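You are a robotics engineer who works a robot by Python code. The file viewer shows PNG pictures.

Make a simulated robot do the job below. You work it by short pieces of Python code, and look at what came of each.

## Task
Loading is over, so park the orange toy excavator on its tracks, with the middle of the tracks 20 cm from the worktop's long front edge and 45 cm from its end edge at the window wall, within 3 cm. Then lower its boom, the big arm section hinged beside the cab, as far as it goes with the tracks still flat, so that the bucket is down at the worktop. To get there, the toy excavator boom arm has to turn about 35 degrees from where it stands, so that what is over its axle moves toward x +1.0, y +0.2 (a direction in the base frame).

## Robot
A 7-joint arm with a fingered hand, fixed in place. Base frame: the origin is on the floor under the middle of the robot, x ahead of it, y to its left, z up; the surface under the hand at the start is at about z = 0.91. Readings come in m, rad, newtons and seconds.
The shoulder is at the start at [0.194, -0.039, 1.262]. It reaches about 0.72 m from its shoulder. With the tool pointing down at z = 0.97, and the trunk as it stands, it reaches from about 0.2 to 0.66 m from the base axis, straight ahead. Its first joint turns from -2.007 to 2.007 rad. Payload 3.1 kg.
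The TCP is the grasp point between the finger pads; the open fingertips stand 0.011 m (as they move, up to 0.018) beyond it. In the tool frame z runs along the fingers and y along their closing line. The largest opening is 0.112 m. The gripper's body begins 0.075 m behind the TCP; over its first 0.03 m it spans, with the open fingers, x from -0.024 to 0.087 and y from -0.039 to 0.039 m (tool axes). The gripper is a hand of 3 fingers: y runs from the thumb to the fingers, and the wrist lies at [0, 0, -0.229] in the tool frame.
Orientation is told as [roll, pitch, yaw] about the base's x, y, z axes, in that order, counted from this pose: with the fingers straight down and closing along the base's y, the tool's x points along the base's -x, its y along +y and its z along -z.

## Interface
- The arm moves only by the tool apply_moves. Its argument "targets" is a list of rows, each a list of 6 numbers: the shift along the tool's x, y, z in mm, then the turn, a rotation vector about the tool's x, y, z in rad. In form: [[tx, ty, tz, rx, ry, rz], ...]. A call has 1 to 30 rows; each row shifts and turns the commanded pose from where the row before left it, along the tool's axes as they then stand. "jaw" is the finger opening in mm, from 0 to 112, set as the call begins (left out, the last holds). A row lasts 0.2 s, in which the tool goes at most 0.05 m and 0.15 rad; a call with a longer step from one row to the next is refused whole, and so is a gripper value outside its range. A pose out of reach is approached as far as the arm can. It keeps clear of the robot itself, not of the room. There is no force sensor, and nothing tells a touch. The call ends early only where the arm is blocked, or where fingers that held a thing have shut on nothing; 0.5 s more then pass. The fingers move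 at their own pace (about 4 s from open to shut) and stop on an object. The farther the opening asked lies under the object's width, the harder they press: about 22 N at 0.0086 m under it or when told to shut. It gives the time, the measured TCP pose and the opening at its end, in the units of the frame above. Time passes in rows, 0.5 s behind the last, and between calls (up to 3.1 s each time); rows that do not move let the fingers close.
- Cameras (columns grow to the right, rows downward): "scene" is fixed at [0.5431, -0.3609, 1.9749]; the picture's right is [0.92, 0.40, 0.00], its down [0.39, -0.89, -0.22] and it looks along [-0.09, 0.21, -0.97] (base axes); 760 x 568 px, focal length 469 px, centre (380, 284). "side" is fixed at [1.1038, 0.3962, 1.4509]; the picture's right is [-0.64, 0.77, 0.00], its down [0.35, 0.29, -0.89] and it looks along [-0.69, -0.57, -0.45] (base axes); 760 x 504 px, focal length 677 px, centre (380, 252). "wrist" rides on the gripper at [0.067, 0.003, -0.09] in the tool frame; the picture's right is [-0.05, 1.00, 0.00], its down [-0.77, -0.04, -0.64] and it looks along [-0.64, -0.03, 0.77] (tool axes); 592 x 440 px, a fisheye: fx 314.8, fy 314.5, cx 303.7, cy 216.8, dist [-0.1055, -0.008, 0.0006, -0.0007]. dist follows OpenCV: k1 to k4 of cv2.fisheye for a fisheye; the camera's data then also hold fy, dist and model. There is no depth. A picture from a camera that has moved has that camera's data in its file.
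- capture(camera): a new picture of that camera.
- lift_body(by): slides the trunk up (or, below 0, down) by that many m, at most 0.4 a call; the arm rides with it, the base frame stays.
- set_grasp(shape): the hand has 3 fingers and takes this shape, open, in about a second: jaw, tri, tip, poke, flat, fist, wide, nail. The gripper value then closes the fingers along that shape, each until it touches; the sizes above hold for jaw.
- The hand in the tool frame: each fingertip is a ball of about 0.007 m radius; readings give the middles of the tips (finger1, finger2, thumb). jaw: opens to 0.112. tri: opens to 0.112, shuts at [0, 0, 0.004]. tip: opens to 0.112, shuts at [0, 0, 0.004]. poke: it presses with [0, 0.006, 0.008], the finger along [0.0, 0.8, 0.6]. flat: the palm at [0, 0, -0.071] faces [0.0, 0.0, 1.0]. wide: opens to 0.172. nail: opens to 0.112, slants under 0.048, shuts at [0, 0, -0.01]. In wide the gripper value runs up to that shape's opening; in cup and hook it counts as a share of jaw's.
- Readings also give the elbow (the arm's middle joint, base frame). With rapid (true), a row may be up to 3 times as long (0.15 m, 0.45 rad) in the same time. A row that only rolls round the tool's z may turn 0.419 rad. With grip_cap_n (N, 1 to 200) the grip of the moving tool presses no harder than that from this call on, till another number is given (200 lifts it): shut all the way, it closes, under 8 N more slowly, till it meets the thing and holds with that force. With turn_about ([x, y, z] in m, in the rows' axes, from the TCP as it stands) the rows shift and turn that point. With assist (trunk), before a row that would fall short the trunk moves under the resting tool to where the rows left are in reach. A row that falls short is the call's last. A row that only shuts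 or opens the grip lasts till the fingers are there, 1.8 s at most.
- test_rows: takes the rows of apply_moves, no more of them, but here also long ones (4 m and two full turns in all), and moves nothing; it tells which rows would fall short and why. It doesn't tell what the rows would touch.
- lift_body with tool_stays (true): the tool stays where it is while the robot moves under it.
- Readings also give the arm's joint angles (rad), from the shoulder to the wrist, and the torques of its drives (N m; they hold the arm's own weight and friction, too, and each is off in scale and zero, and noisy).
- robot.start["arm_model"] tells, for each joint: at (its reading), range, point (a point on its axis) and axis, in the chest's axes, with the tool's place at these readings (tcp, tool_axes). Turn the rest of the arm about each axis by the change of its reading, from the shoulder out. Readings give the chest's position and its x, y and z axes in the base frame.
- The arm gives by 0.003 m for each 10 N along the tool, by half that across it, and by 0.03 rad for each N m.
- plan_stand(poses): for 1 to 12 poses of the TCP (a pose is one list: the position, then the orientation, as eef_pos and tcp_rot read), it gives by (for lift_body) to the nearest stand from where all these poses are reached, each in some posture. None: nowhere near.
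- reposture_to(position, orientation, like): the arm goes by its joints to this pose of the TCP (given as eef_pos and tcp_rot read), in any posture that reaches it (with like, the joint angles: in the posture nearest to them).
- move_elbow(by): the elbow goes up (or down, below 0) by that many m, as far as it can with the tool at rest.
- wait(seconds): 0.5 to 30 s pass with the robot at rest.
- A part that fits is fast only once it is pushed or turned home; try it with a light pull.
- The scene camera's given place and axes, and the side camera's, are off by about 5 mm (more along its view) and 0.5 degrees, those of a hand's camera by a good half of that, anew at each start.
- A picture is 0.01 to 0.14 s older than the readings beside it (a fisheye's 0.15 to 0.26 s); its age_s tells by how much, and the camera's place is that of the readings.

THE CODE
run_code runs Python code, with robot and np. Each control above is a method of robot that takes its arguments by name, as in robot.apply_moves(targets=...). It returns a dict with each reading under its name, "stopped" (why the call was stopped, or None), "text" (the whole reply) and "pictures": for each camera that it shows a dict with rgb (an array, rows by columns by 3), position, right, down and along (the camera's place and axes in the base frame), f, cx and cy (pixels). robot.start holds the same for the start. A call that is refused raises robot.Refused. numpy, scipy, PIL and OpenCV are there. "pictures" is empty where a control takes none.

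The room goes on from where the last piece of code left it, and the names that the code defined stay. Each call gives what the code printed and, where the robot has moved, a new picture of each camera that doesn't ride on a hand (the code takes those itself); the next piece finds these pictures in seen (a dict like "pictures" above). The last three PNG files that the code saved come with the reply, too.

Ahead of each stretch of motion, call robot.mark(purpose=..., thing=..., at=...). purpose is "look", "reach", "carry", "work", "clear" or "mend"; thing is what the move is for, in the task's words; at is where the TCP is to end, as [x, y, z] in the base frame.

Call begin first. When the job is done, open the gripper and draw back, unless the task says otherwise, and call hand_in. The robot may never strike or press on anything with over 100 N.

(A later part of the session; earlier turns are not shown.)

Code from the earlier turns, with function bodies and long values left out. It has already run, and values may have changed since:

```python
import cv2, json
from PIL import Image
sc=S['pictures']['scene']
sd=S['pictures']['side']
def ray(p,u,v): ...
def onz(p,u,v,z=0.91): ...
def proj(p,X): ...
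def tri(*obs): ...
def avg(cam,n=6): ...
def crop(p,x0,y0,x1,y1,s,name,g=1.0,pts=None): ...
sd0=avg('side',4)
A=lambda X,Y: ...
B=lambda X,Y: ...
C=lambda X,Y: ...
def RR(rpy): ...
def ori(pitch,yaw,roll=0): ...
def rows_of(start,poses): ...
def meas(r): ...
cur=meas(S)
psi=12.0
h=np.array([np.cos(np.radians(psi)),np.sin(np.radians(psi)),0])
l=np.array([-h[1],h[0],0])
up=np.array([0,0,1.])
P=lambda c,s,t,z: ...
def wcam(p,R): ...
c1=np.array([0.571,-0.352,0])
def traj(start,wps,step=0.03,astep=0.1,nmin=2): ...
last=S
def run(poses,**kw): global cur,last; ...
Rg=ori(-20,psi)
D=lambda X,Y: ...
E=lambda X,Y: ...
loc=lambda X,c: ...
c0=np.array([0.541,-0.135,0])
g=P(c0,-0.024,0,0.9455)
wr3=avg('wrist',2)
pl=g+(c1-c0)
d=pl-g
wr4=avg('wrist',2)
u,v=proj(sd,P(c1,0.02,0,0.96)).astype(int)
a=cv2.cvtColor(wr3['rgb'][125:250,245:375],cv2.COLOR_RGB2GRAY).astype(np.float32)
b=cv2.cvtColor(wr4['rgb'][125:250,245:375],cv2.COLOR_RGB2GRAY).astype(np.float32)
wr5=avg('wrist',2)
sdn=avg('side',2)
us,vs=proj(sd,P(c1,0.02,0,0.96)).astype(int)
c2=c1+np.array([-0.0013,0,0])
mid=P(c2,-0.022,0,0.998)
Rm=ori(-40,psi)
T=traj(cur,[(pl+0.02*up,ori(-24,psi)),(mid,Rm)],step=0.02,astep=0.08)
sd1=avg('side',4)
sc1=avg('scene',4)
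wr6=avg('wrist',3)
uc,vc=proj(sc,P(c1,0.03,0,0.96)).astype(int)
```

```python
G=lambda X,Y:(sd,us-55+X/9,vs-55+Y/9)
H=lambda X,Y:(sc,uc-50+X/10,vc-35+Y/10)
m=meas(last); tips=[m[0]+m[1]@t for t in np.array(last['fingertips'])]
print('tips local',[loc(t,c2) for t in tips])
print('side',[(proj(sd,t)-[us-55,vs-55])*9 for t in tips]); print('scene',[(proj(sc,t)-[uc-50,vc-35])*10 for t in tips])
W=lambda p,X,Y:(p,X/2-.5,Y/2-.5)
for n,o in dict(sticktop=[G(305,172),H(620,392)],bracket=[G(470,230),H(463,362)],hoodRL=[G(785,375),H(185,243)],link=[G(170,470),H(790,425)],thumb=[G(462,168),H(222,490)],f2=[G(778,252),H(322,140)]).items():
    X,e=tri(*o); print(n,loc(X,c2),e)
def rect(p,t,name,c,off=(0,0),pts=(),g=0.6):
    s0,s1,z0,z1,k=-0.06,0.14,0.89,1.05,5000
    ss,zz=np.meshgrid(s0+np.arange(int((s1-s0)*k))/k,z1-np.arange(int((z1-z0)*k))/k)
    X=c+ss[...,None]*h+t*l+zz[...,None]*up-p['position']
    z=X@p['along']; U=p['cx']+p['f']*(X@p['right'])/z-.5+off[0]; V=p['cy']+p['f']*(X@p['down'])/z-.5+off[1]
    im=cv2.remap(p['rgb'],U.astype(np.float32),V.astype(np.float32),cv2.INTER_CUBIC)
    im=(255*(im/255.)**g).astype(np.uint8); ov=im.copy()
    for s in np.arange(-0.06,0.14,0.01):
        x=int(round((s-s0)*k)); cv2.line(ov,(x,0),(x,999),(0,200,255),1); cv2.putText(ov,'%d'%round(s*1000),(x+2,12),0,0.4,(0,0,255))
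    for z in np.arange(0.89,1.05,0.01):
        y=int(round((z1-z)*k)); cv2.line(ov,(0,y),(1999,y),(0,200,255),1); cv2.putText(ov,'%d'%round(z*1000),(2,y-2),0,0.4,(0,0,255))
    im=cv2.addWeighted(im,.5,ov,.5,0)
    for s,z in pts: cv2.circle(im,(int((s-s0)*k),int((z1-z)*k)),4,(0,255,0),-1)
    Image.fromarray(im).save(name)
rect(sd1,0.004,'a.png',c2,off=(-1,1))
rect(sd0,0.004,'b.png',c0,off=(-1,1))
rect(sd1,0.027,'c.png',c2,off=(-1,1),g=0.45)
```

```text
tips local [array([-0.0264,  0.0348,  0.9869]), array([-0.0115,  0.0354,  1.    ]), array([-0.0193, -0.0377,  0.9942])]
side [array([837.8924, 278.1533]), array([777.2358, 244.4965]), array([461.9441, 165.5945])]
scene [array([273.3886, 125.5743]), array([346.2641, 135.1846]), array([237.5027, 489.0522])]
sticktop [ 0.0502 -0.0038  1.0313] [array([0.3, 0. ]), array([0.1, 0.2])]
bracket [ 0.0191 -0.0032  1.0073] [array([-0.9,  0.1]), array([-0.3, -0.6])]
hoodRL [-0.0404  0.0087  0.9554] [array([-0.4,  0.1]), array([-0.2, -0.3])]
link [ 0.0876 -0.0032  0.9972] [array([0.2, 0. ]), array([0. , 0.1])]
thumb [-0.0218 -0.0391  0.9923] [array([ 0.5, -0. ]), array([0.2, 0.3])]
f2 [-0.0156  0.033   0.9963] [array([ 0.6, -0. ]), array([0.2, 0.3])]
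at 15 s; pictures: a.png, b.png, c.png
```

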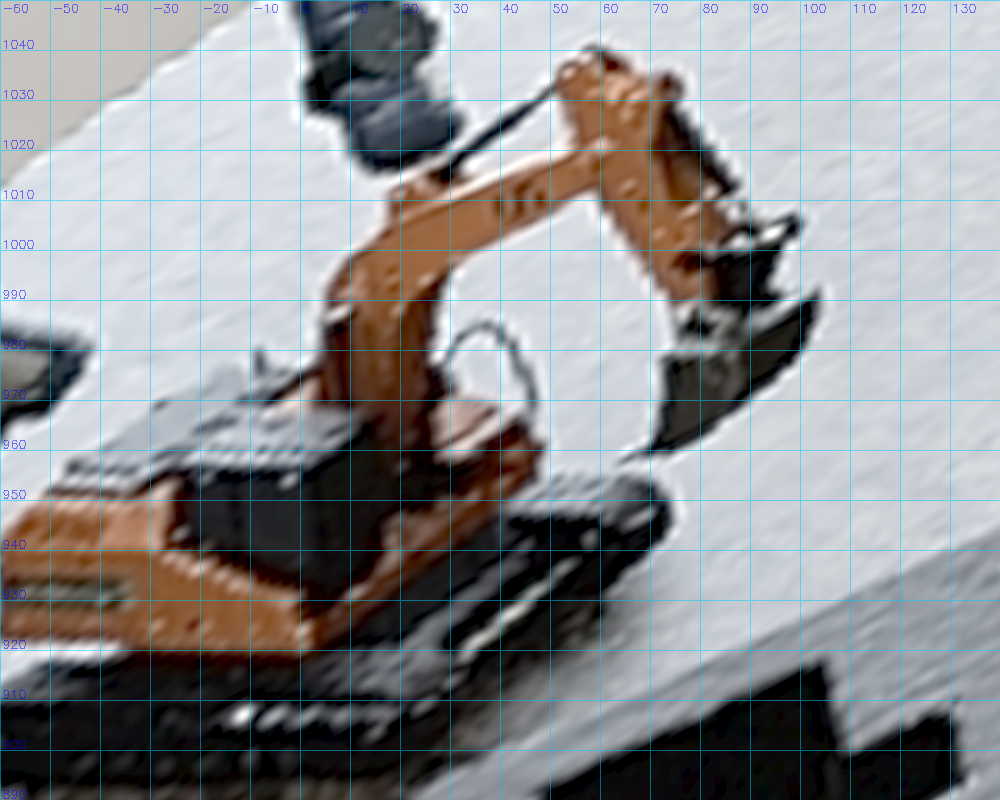

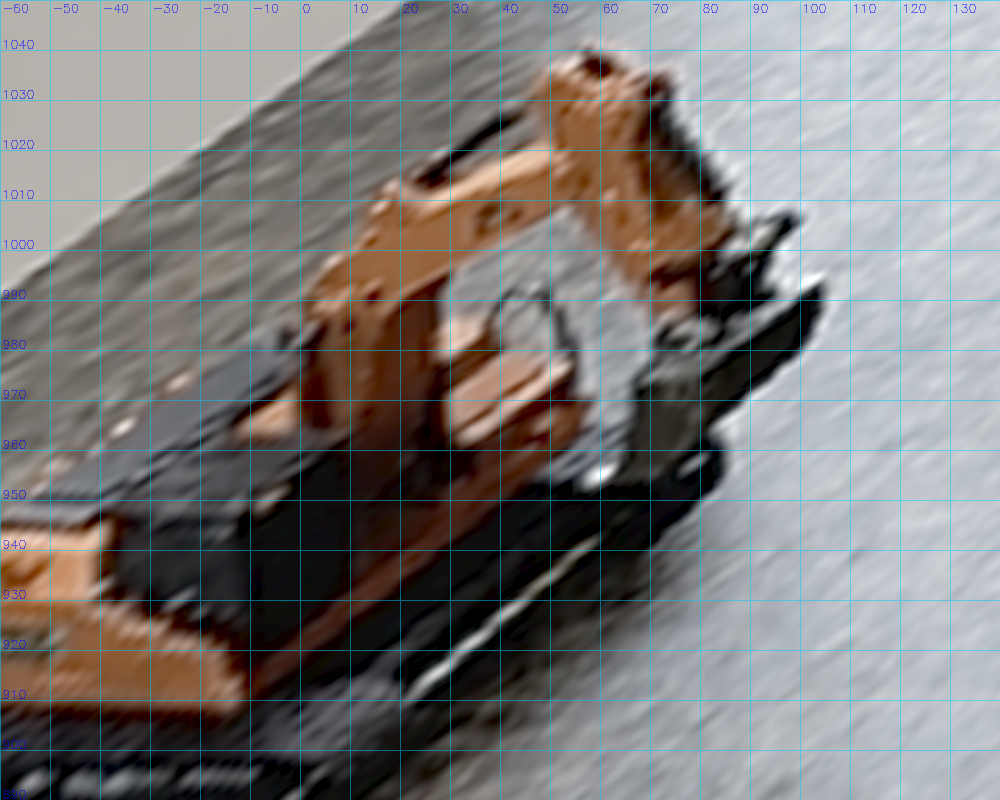

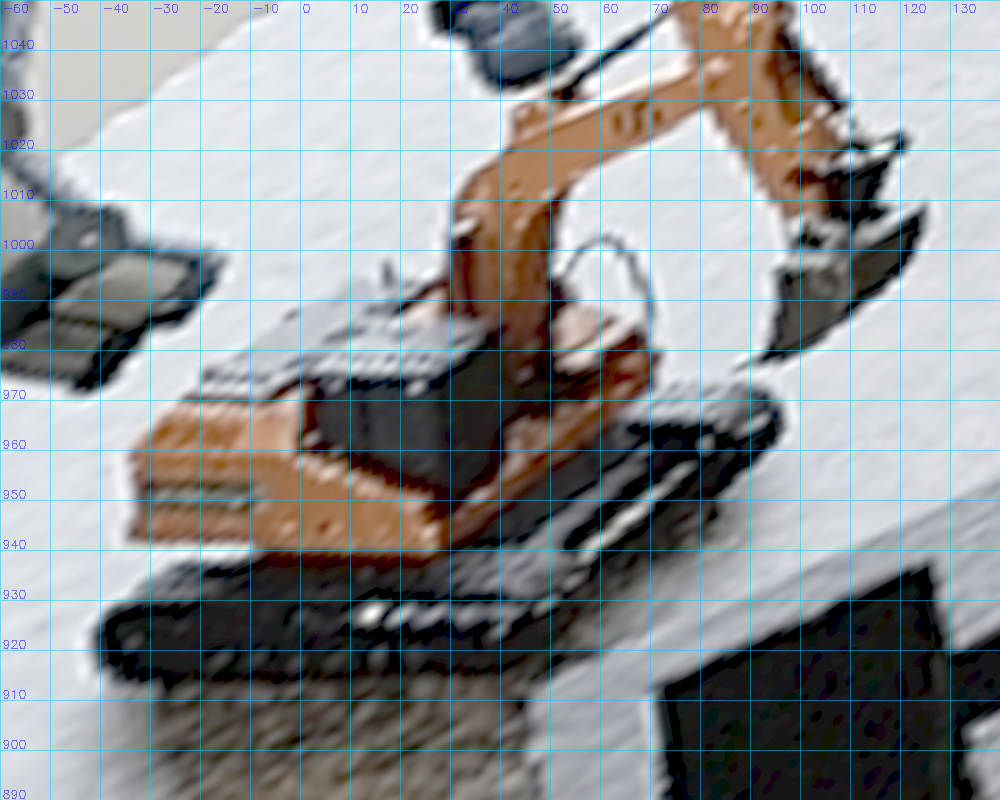

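```python
c3=c2-0.0017*l
Rp=ori(-30,psi); th=np.array([0,-0.018,0.003])
tcp_for=lambda s,z,t=0,R=Rp:(P(c3,s,t,z)-R@th,R)
ax=np.array([0.012,0.944])
def arc(b,deg,ax_=None):
    a=ax if ax_ is None else ax_; d=np.array(b)-a; c,s=np.cos(np.radians(deg)),np.sin(np.radians(deg))
    return a+np.array([c*d[0]+s*d[1],-s*d[0]+c*d[1]])
b0=np.array([0.0295,1.0165])
T=traj(cur,[tcp_for(0.002,1.026,-0.007,ori(-34,psi)),tcp_for(0.027,1.030)],step=0.014,astep=0.06)
print(robot.test_rows(targets=rows_of(cur,T+[tcp_for(*arc(b0,a)) for a in (0,10,20,30,43)]))['text'])
robot.mark(purpose='reach',thing='toy excavator boom',at=[float(x) for x in tcp_for(*b0)[0]])
r=run(T,jaw=20)
def look():
    global sdn,scn,wrn,tips
    m=meas(last); tips=[m[0]+m[1]@t for t in np.array(last['fingertips'])]
    print('thumb tool',last['fingertips'][2],'local',loc(tips[2],c3))
    sdn=avg('side',4); scn=avg('scene',3); wrn=avg('wrist',2)
    crop(sdn,us-60,vs-55,us+55,vs+55,8,'a.png',0.6)
    rect(sdn,0.004,'b.png',c3,off=(0,0.6))
    crop(wrn,170,0,420,330,3,'c.png',0.7)
look()
```

```text
every row is in reach
fingertips at the last pose, as now bent (base frame): [[0.623, -0.287, 0.978], [0.64, -0.284, 0.988], [0.647, -0.357, 0.984]]
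stopped None | pos [ 0.591  -0.3316  1.0325] err mm [-0.2538 -0.8456 -0.0981] rot deg [  0.    -30.023  12.204] open 0.02
  q [1.398, -0.892, 1.292, 0.792, 0.525, 0.717, -2.632] tau [0.37, -0.86, -11.62, -2.91, 0.27, -0.36, 0.0]
thumb tool [0.0002, -0.0176, 0.0032] local [ 0.0266 -0.0004  1.0296]
at 17 s; pictures: scene, side, a.png, b.png, c.png
```

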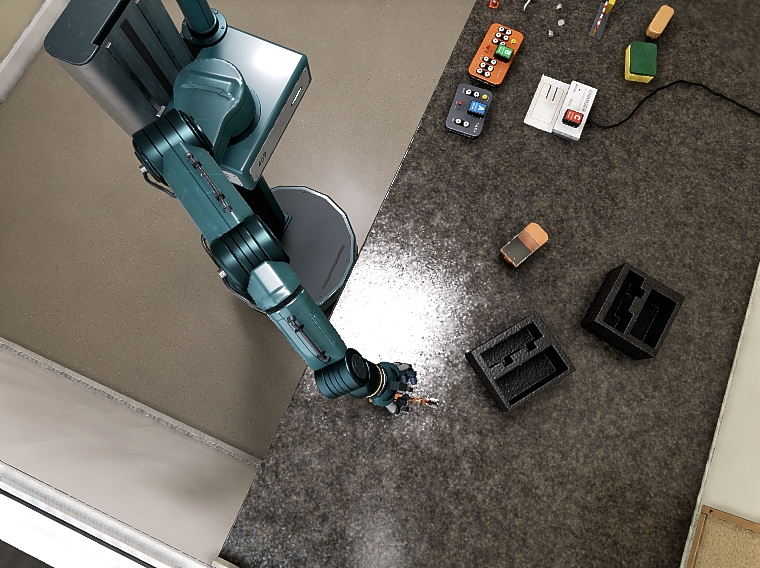

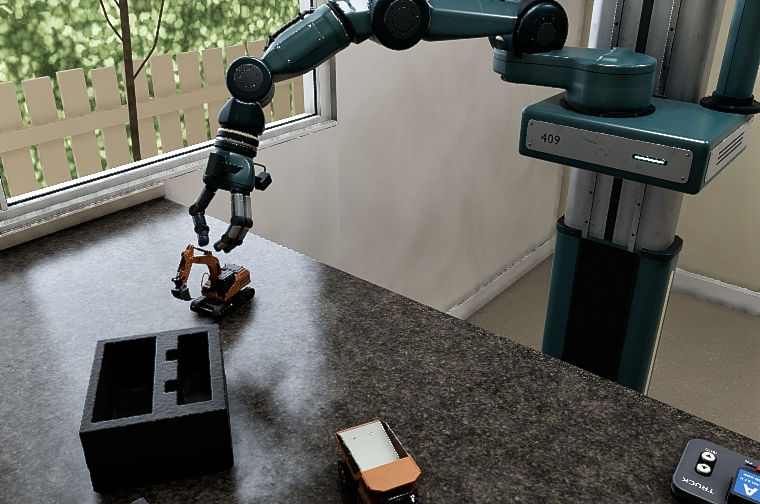

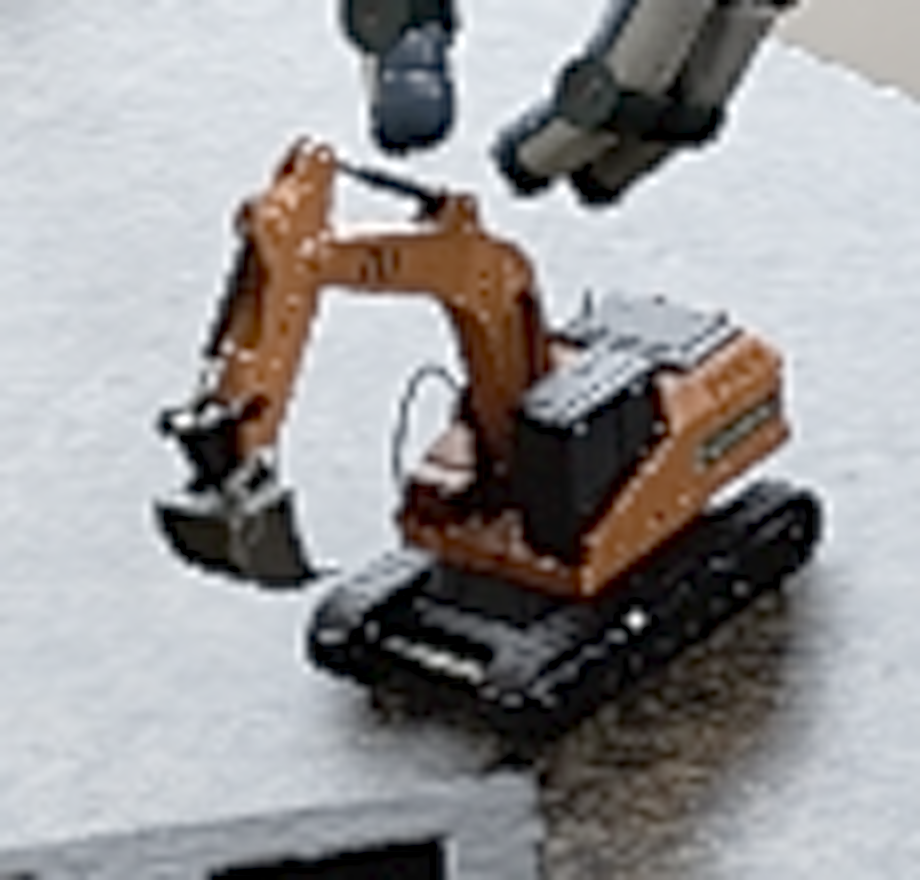

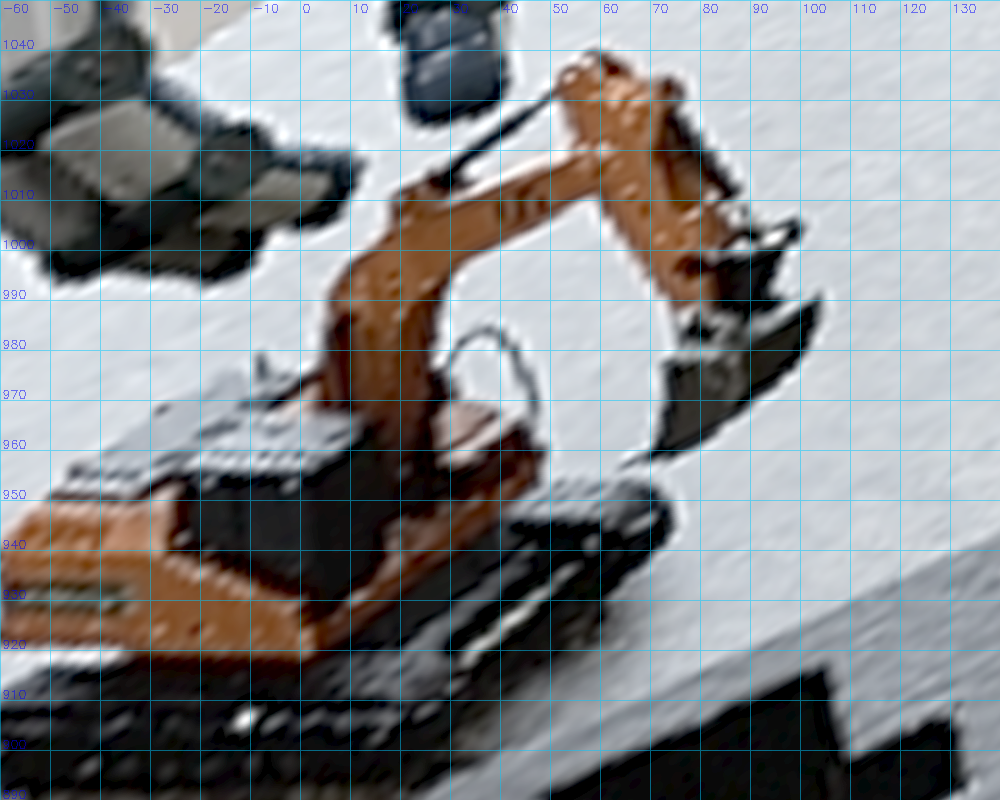

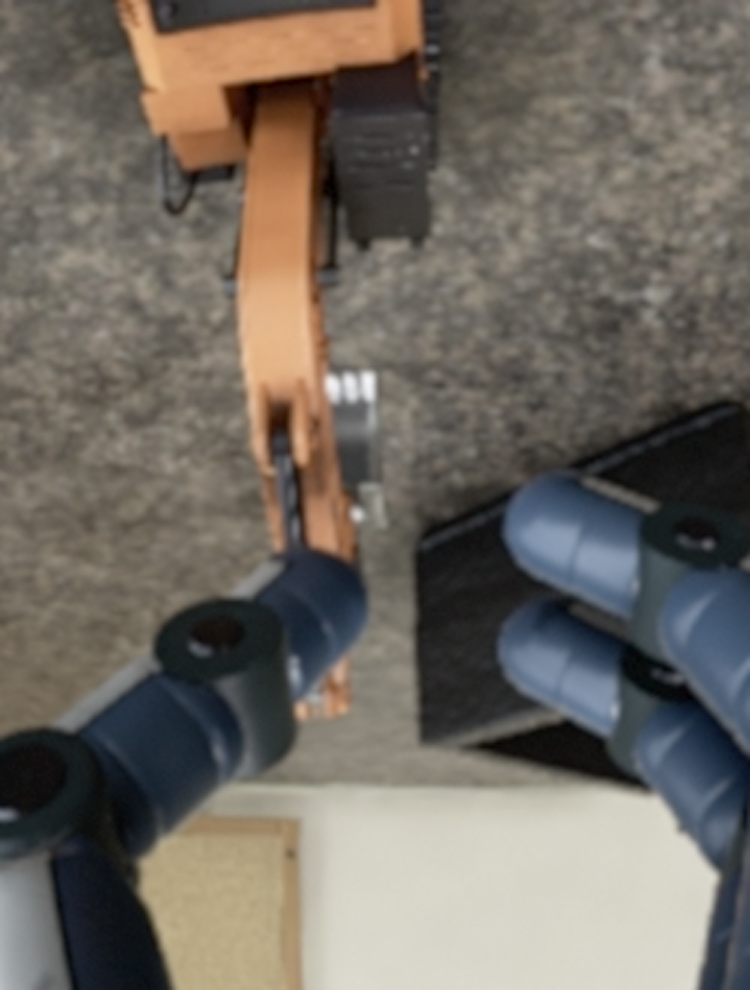

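```python
sdA,wrA=sdn,wrn
robot.mark(purpose='work',thing='toy excavator boom',at=[float(x) for x in tcp_for(*arc(b0,36))[0]])
tt=-0.001
T=[tcp_for(0.0275,1.026,tt),tcp_for(0.0285,1.021,tt)]+[tcp_for(*arc(b0,a),tt) for a in (0,2,4,6)]
r=run(T)
look()
```

```text
stopped None | pos [ 0.6005 -0.3309  1.0163] err mm [-0.726  -1.2429 -0.5717] rot deg [  0.    -30.023  12.204] open 0.019
  q [1.328, -0.824, 1.353, 0.74, 0.531, 0.712, -2.637] tau [0.66, -0.61, -10.92, -2.74, 0.15, -0.3, 0.01]
thumb tool [0.0002, -0.0176, 0.0032] local [ 0.036  -0.0017  1.0134]
at 18 s; pictures: scene, side, a.png, b.png, c.png
```

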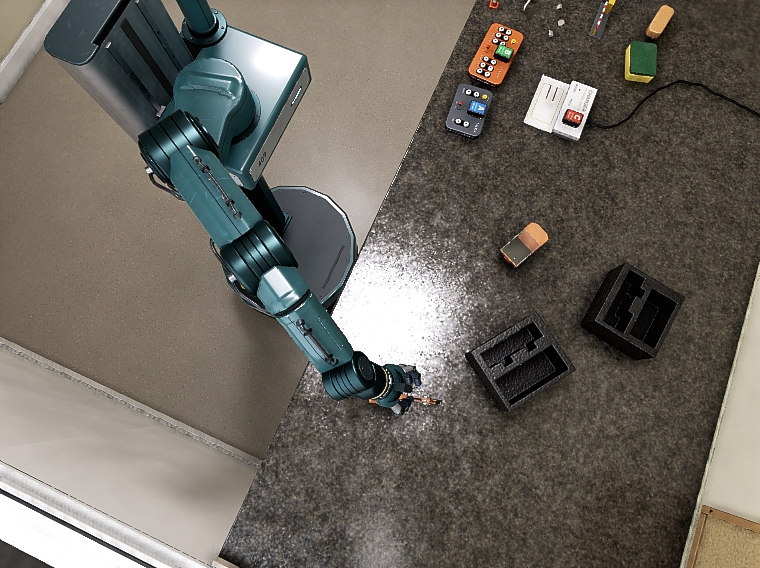

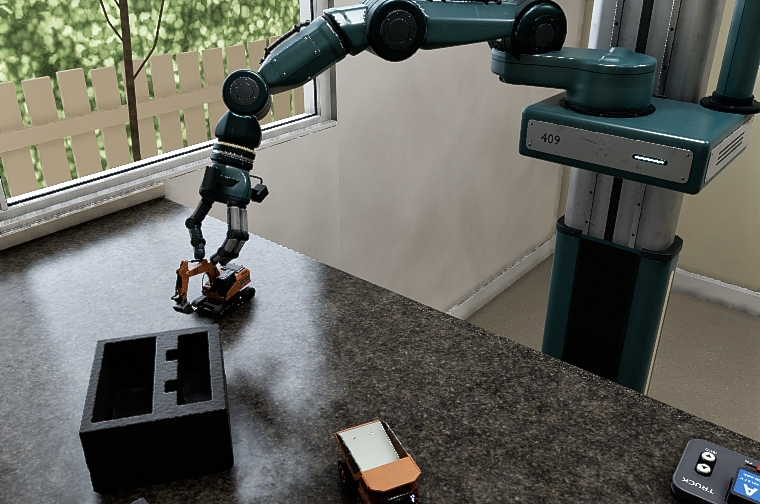

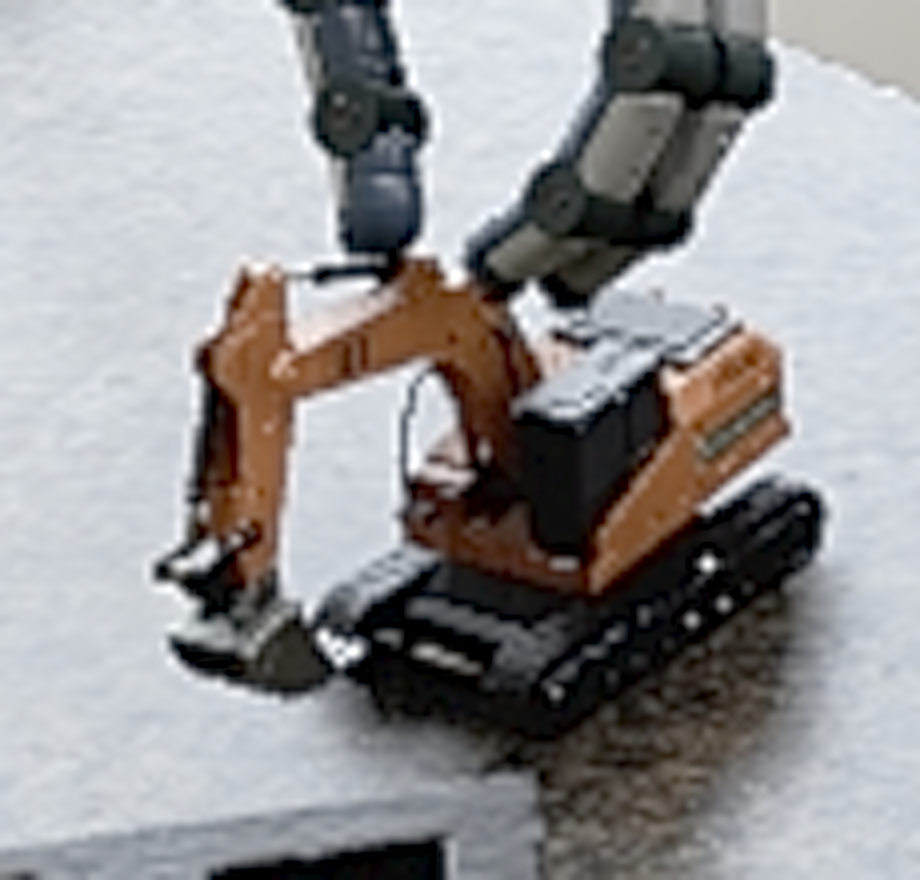

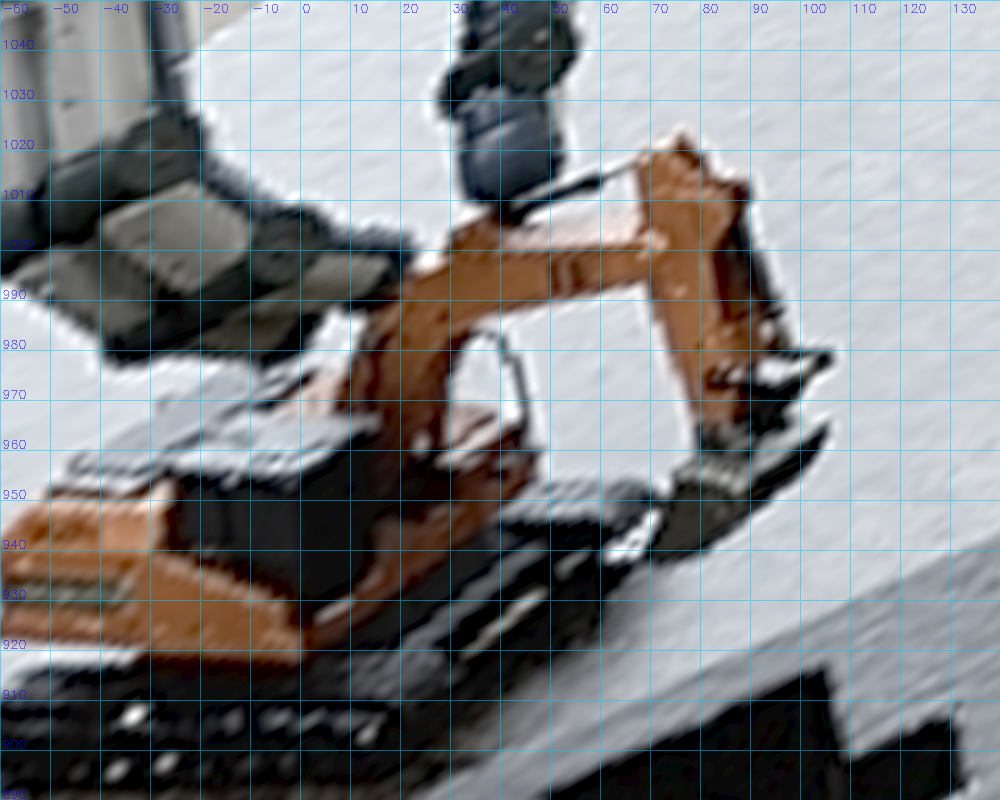

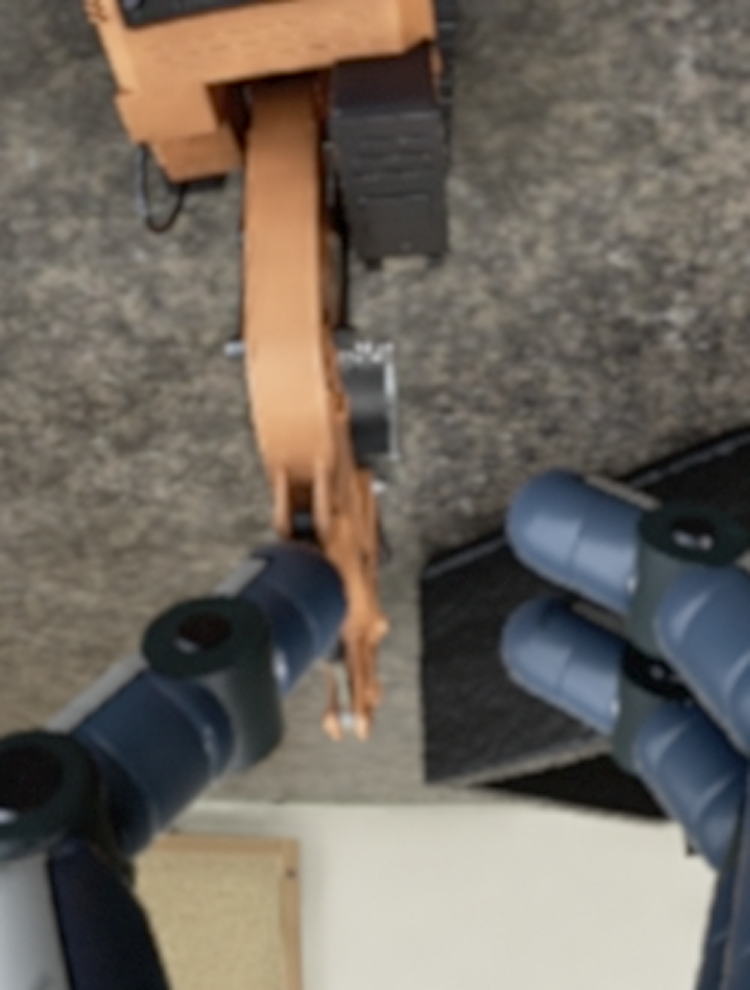

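```python
a=np.array([[58,1018.5],[53,1035],[94,1002],[103,991],[21.5,1010.5],[65,1012]]);b=np.array([[69.5,1001.5],[69.5,1017.5],[100,977],[105,965],[34,1003],[76,992]])
def fit(a,b):
    za=a[:,0]+1j*a[:,1]; zb=b[:,0]+1j*b[:,1]; e=np.sum((zb-zb.mean())*np.conj(za-za.mean())); e/=abs(e)
    return -np.degrees(np.angle(e)),(zb.mean()-e*za.mean())/(1-e)
print(fit(a,b))
sdB,wrB=sdn,wrn
b1=arc(b0,6); ax=np.array([0.005,0.946])
print(b1,arc(b1,14))
T=[tcp_for(*arc(b1,a_),t_) for a_,t_ in zip((1.5,4,7,10,12.5,14),(-0.0005,0.0003,0.001,0.001,0.001,0.001))]
r=run(T)
look()
```

```text
(np.float64(14.679959572453718), np.complex128(-2.3954812194600685+963.5906168210221j))
[0.037  1.0143] [0.0525 1.0045]
stopped None | pos [ 0.6174 -0.3253  1.0049] err mm [ 1.3631 -0.8357 -2.2064] rot deg [  0.    -30.023  12.204] open 0.0194
  q [1.239, -0.742, 1.403, 0.681, 0.524, 0.716, -2.625] tau [-0.25, -0.05, -11.11, -3.1, 0.15, -0.17, 0.04]
thumb tool [0.0, -0.0178, 0.0032] local [0.0539 0.0001 1.0021]
at 20 s; pictures: scene, side, a.png, b.png, c.png
```

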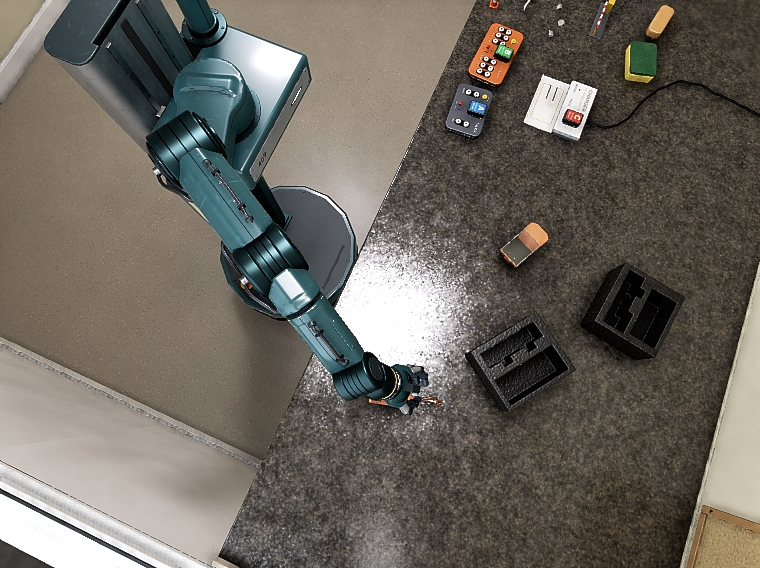

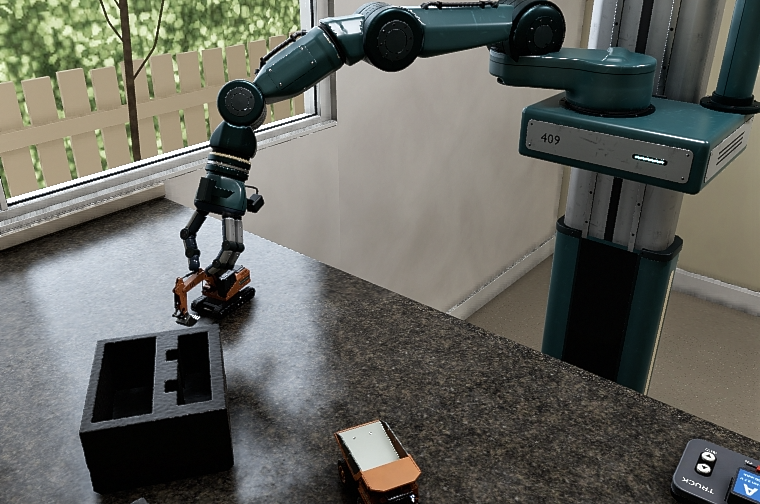

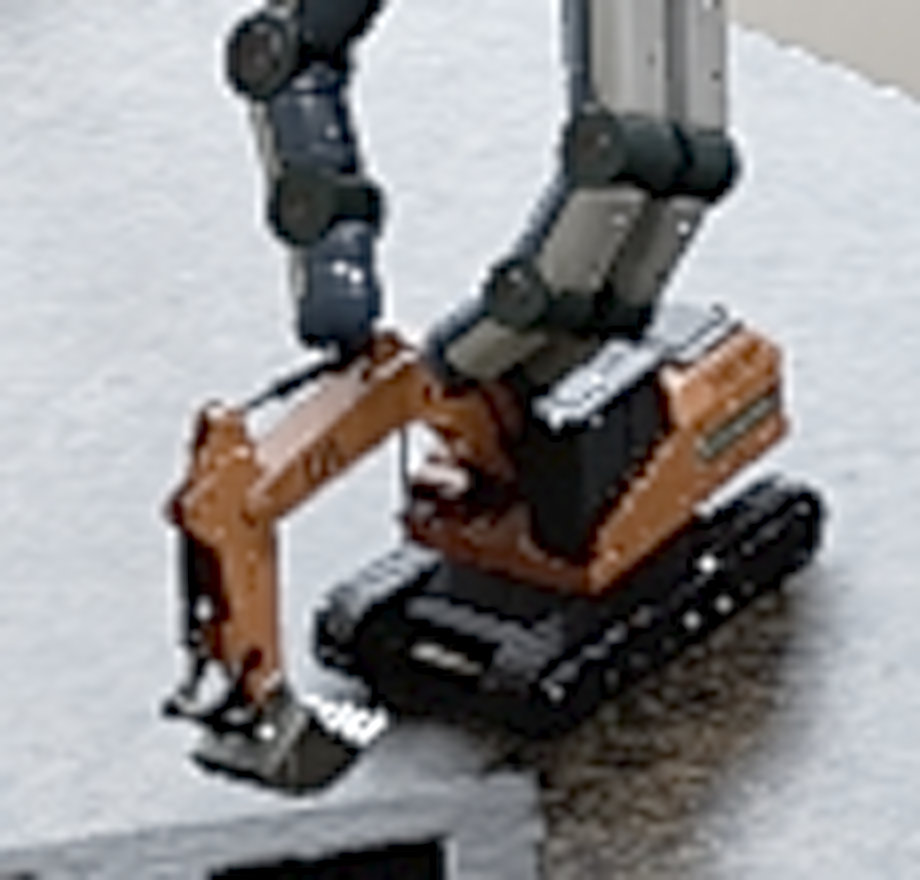

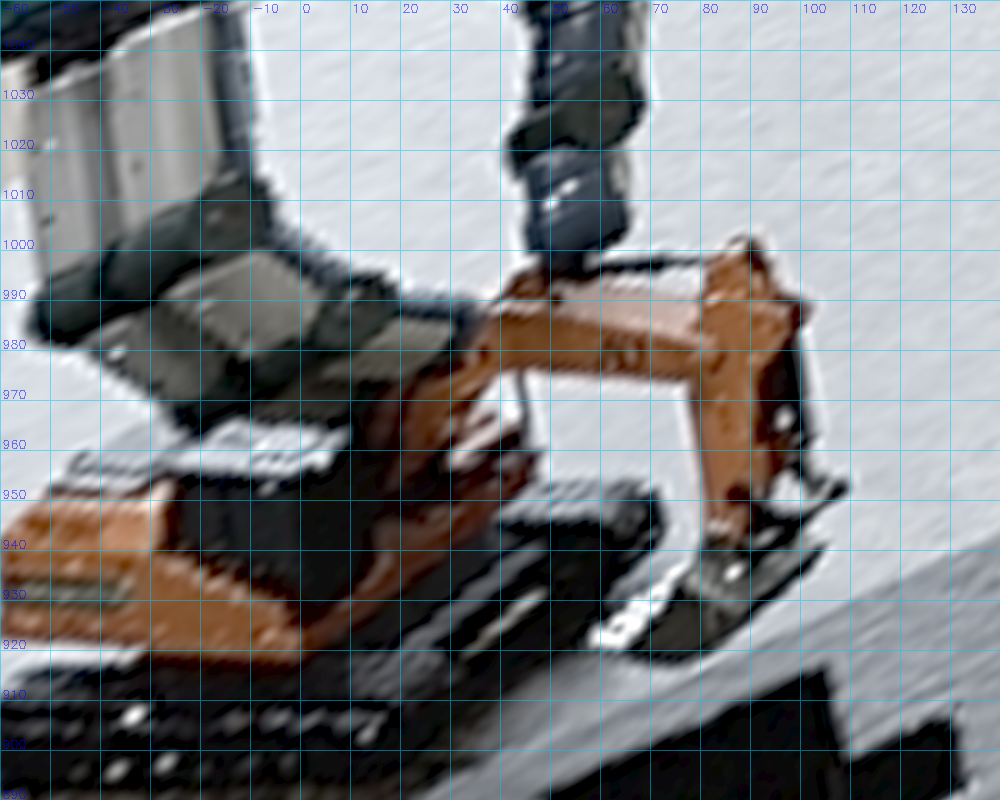

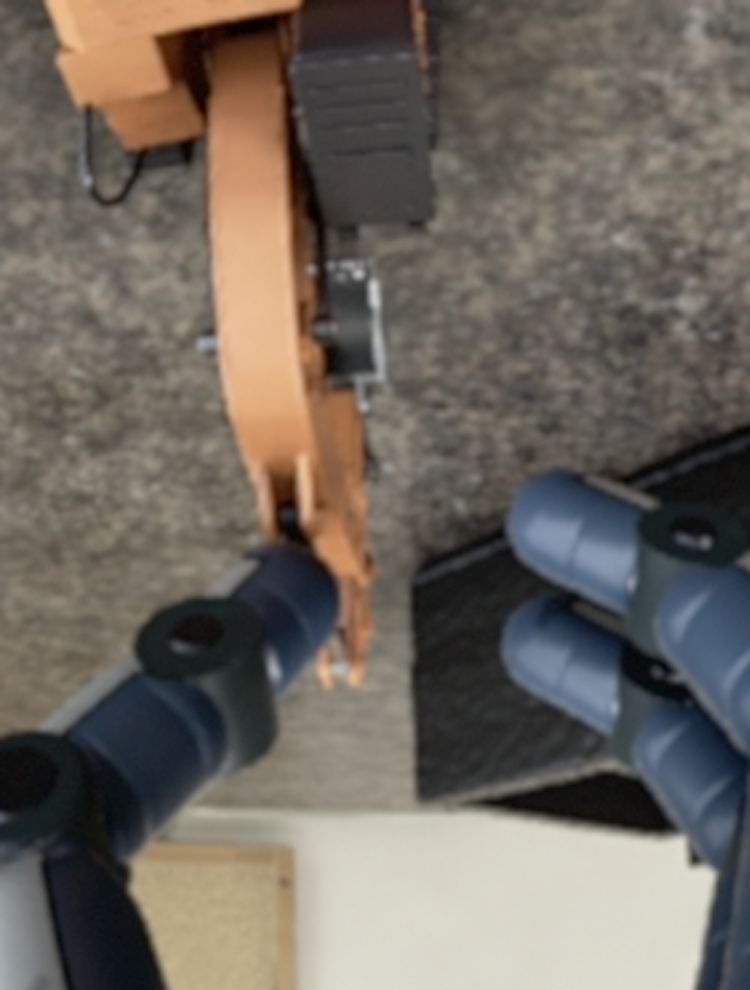

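```python
c=np.array([[79.5,979.5],[83.5,997],[103,949.5],[104,941],[45.5,991]])
print(fit(a[:5],c),fit(b[:5],c))
sdC,wrC,scC=sdn,wrn,scn
crop(scn,uc-50,vc-35,uc+50,vc+35,10,'a.png',0.8)
crop(sdn,165,290,235,335,14,'b.png',0.5)
# widths from hand pictures
def lat(p,u,v,z,c): return loc(onz(p,u,v,z),c)
print('bucket teeth',lat(*D(425,740),0.959,c0),lat(*D(528,738),0.959,c0))
print('tracks',lat(*E(97,135),0.921,c0),lat(*E(482,128),0.921,c0))
def onplane(p,u,v,t,c):
    o,d=ray(p,u,v); return loc(o+d*(t-(o-c)@l)/(d@l),c)
K=lambda X,Y:(sd,us-60+X/8,vs-55+Y/8-0.6)
print('track bottom',onplane(*K(600,706),0.026,c3),onplane(*K(780,585),0.026,c3))
print('bucket bottom',[onplane(*K(*q),0.0095,c3) for q in ((300,795),(325,788),(350,765))])
```

```text
(np.float64(28.20536370462521), np.complex128(-4.709528894143+957.268746307054j)) (np.float64(13.51884105240876), np.complex128(-10.082967290496986+950.5609785528901j))
bucket teeth [ 0.0682 -0.0051  0.959 ] [0.0696 0.0124 0.959 ]
tracks [-0.0458 -0.0203  0.921 ] [-0.0445  0.0299  0.921 ]
track bottom [0.0258 0.026  0.9135] [-0.0281  0.026   0.911 ]
bucket bottom [array([0.0865, 0.0095, 0.924 ]), array([0.0804, 0.0095, 0.922 ]), array([0.0737, 0.0095, 0.923 ])]
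at 20 s; pictures: a.png, b.png
```

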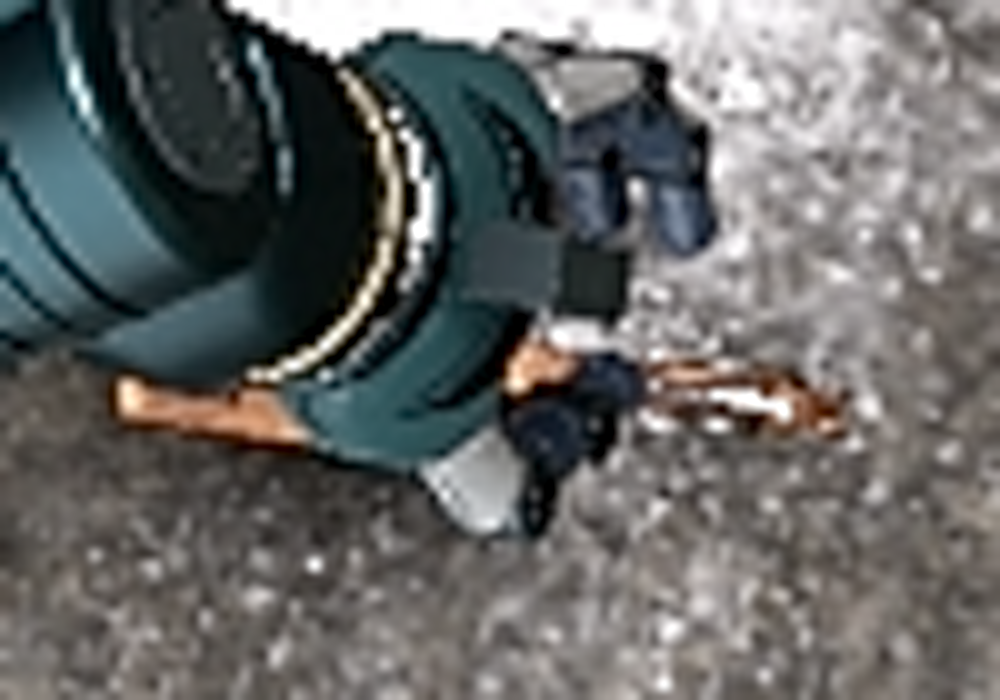

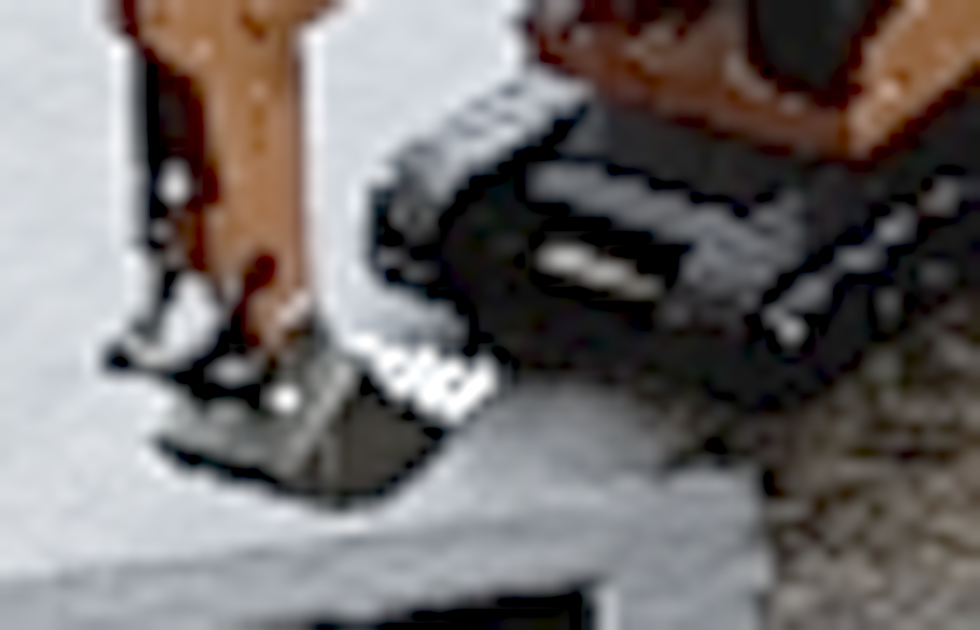

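```python
print('settled offset',1000*(wrC['position']-wcam(*cur)['position']))
b2=arc(b1,14); ax=np.array([-0.005,0.954]); print(b2,arc(b2,7.5))
T=[tcp_for(*arc(b2,a_),0.001) for a_ in (1,2.5,4,5.3,6.3,7,7.5)]
r=run(T)
look()
print('settled offset',1000*(wrn['position']-wcam(*cur)['position']))
```

```text
settled offset [-0.9168 -0.0533  0.6896]
[0.0525 1.0045] [0.0586 0.9966]
stopped None | pos [ 0.6219 -0.3232  0.9964] err mm [-0.1039 -0.004  -2.7626] rot deg [  0.1146 -30.023   12.3186] open 0.02
  q [1.185, -0.684, 1.442, 0.641, 0.524, 0.717, -2.627] tau [0.09, -0.25, -11.1, -3.01, 0.18, -0.21, 0.01]
thumb tool [0.0, -0.0178, 0.0032] local [0.0588 0.0012 0.9936]
settled offset [-0.8838  0.1784 -1.0666]
at 22 s; pictures: scene, side, a.png, b.png, c.png
```

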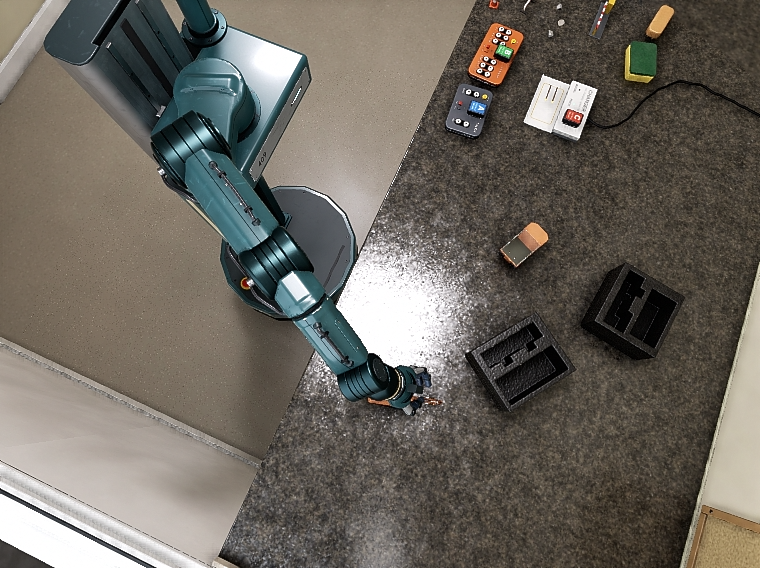

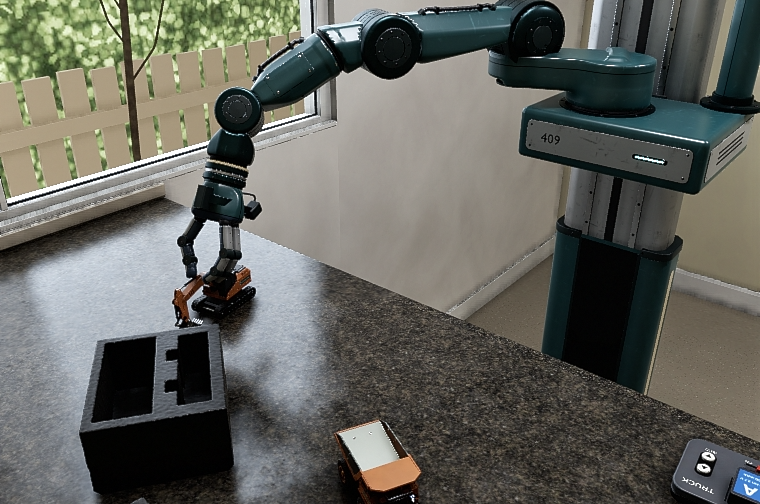

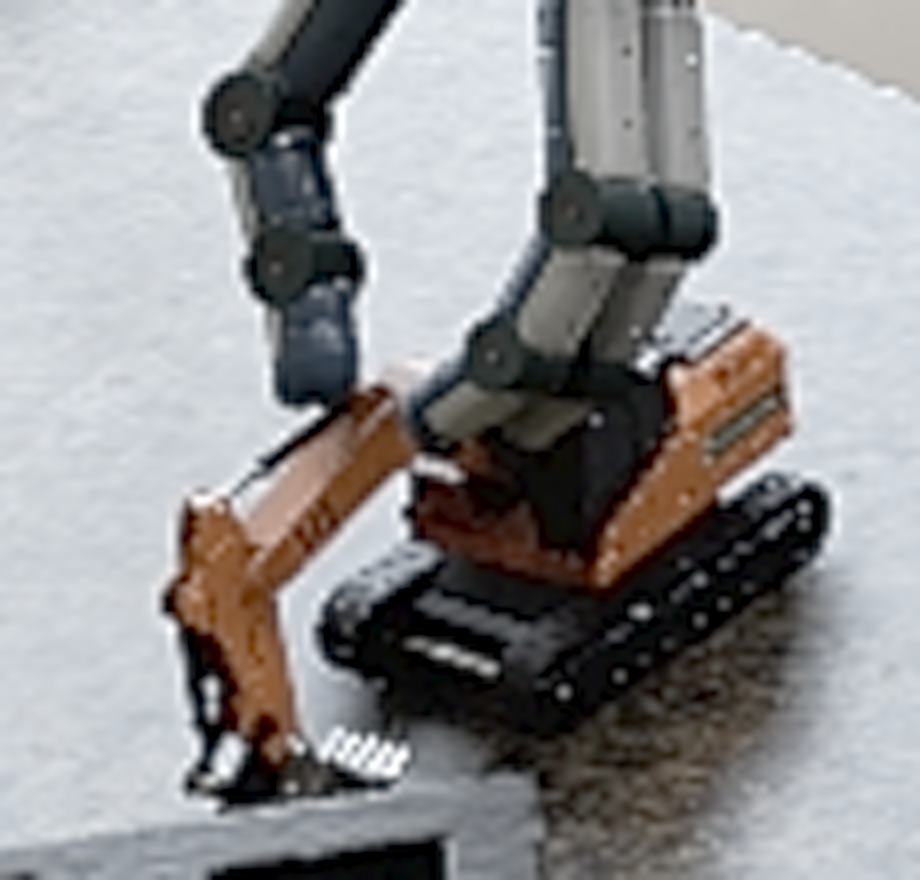

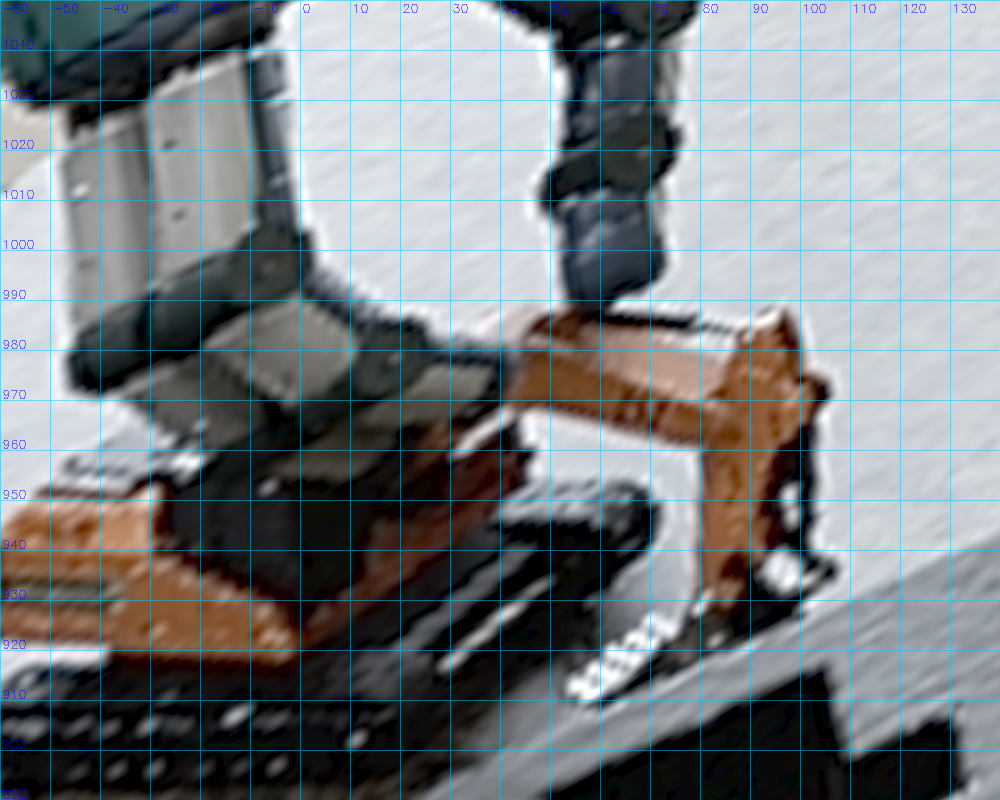

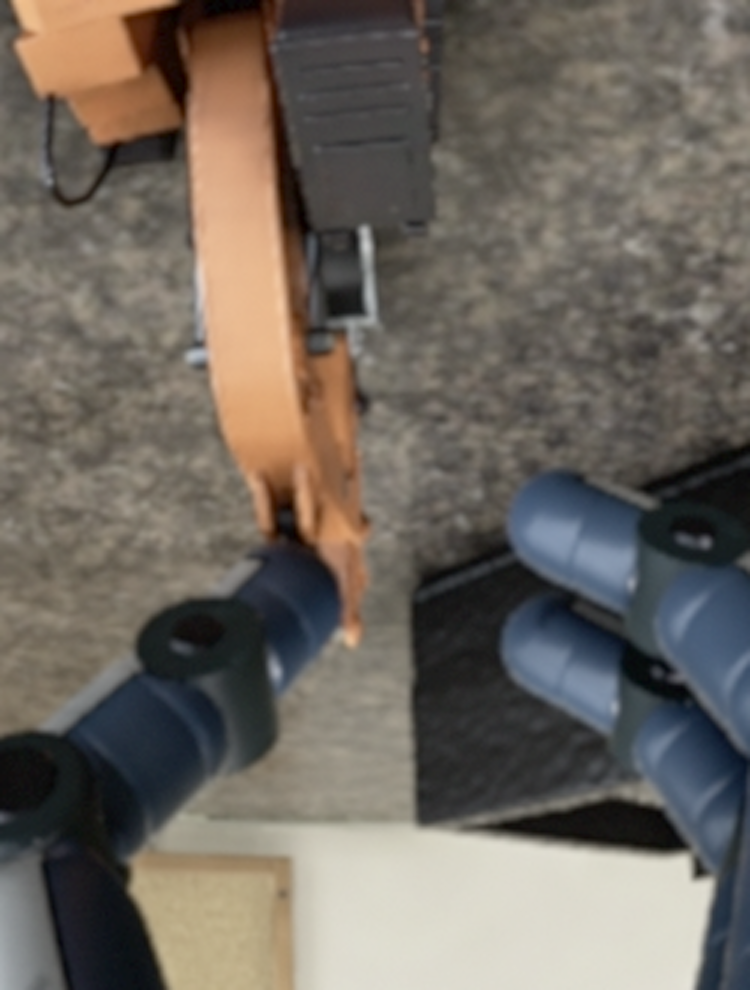

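```python
sdD,wrD,scD=sdn,wrn,scn
b3=arc(b2,7.5)
T=[tcp_for(b3[0]+0.001*f,b3[1]-0.002*f,0.001) for f in (0.35,0.7,1)]
r=run(T)
look()
print('settled offset',1000*(wrn['position']-wcam(*cur)['position']),'cam moved',1000*(wrn['position']-wrD['position']))
def shift(p,q,x0,y0,x1,y1):
    a=cv2.cvtColor(p['rgb'],cv2.COLOR_RGB2GRAY).astype(np.float32);b=cv2.cvtColor(q['rgb'],cv2.COLOR_RGB2GRAY).astype(np.float32)
    Wm=np.array([[1,0,x0],[0,1,y0]],np.float32)
    cc,Wm=cv2.findTransformECC(a[y0:y1,x0:x1],b,Wm,cv2.MOTION_TRANSLATION,(3,200,1e-6),None,3)
    return np.round([Wm[0,2]-x0,Wm[1,2]-y0,cc],2)
boxes=dict(stick=(170,286,190,312),link=(173,316,186,326),teeth=(190,316,205,325),rear=(238,266,260,302),frontR=(188,294,202,312),thumb=(182,250,200,275))
for n,bx in boxes.items(): print(n,shift(sdD,sdn,*bx))
print('wrist thumb',shift(wrD,wrn,215,178,285,235))
```

```text
stopped None | pos [ 0.6242 -0.3244  0.9962] err mm [ 1.218  -1.4119 -0.9626] rot deg [  0.1146 -30.023   12.3186] open 0.0178
  q [1.178, -0.675, 1.445, 0.635, 0.524, 0.719, -2.627] tau [-0.19, -0.23, -10.56, -2.76, 0.11, -0.16, 0.04]
thumb tool [-0.0003, -0.0178, 0.0041] local [ 0.0615 -0.0004  0.9928]
settled offset [-1.3619 -0.3295  0.5334] cam moved [ 0.5 -0.3 -0.4]
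stick [-0.01 -0.04  1.  ]
link [ 0.02 -0.01  1.  ]
teeth [ 0.15 -0.02  0.99]
rear [0.02 0.02 1.  ]
frontR [ 0.16 -0.02  1.  ]
thumb [-0.23  0.53  0.99]
wrist thumb [ 0.76 -0.44  0.99]
at 22 s; pictures: scene, side, a.png, b.png, c.png
```

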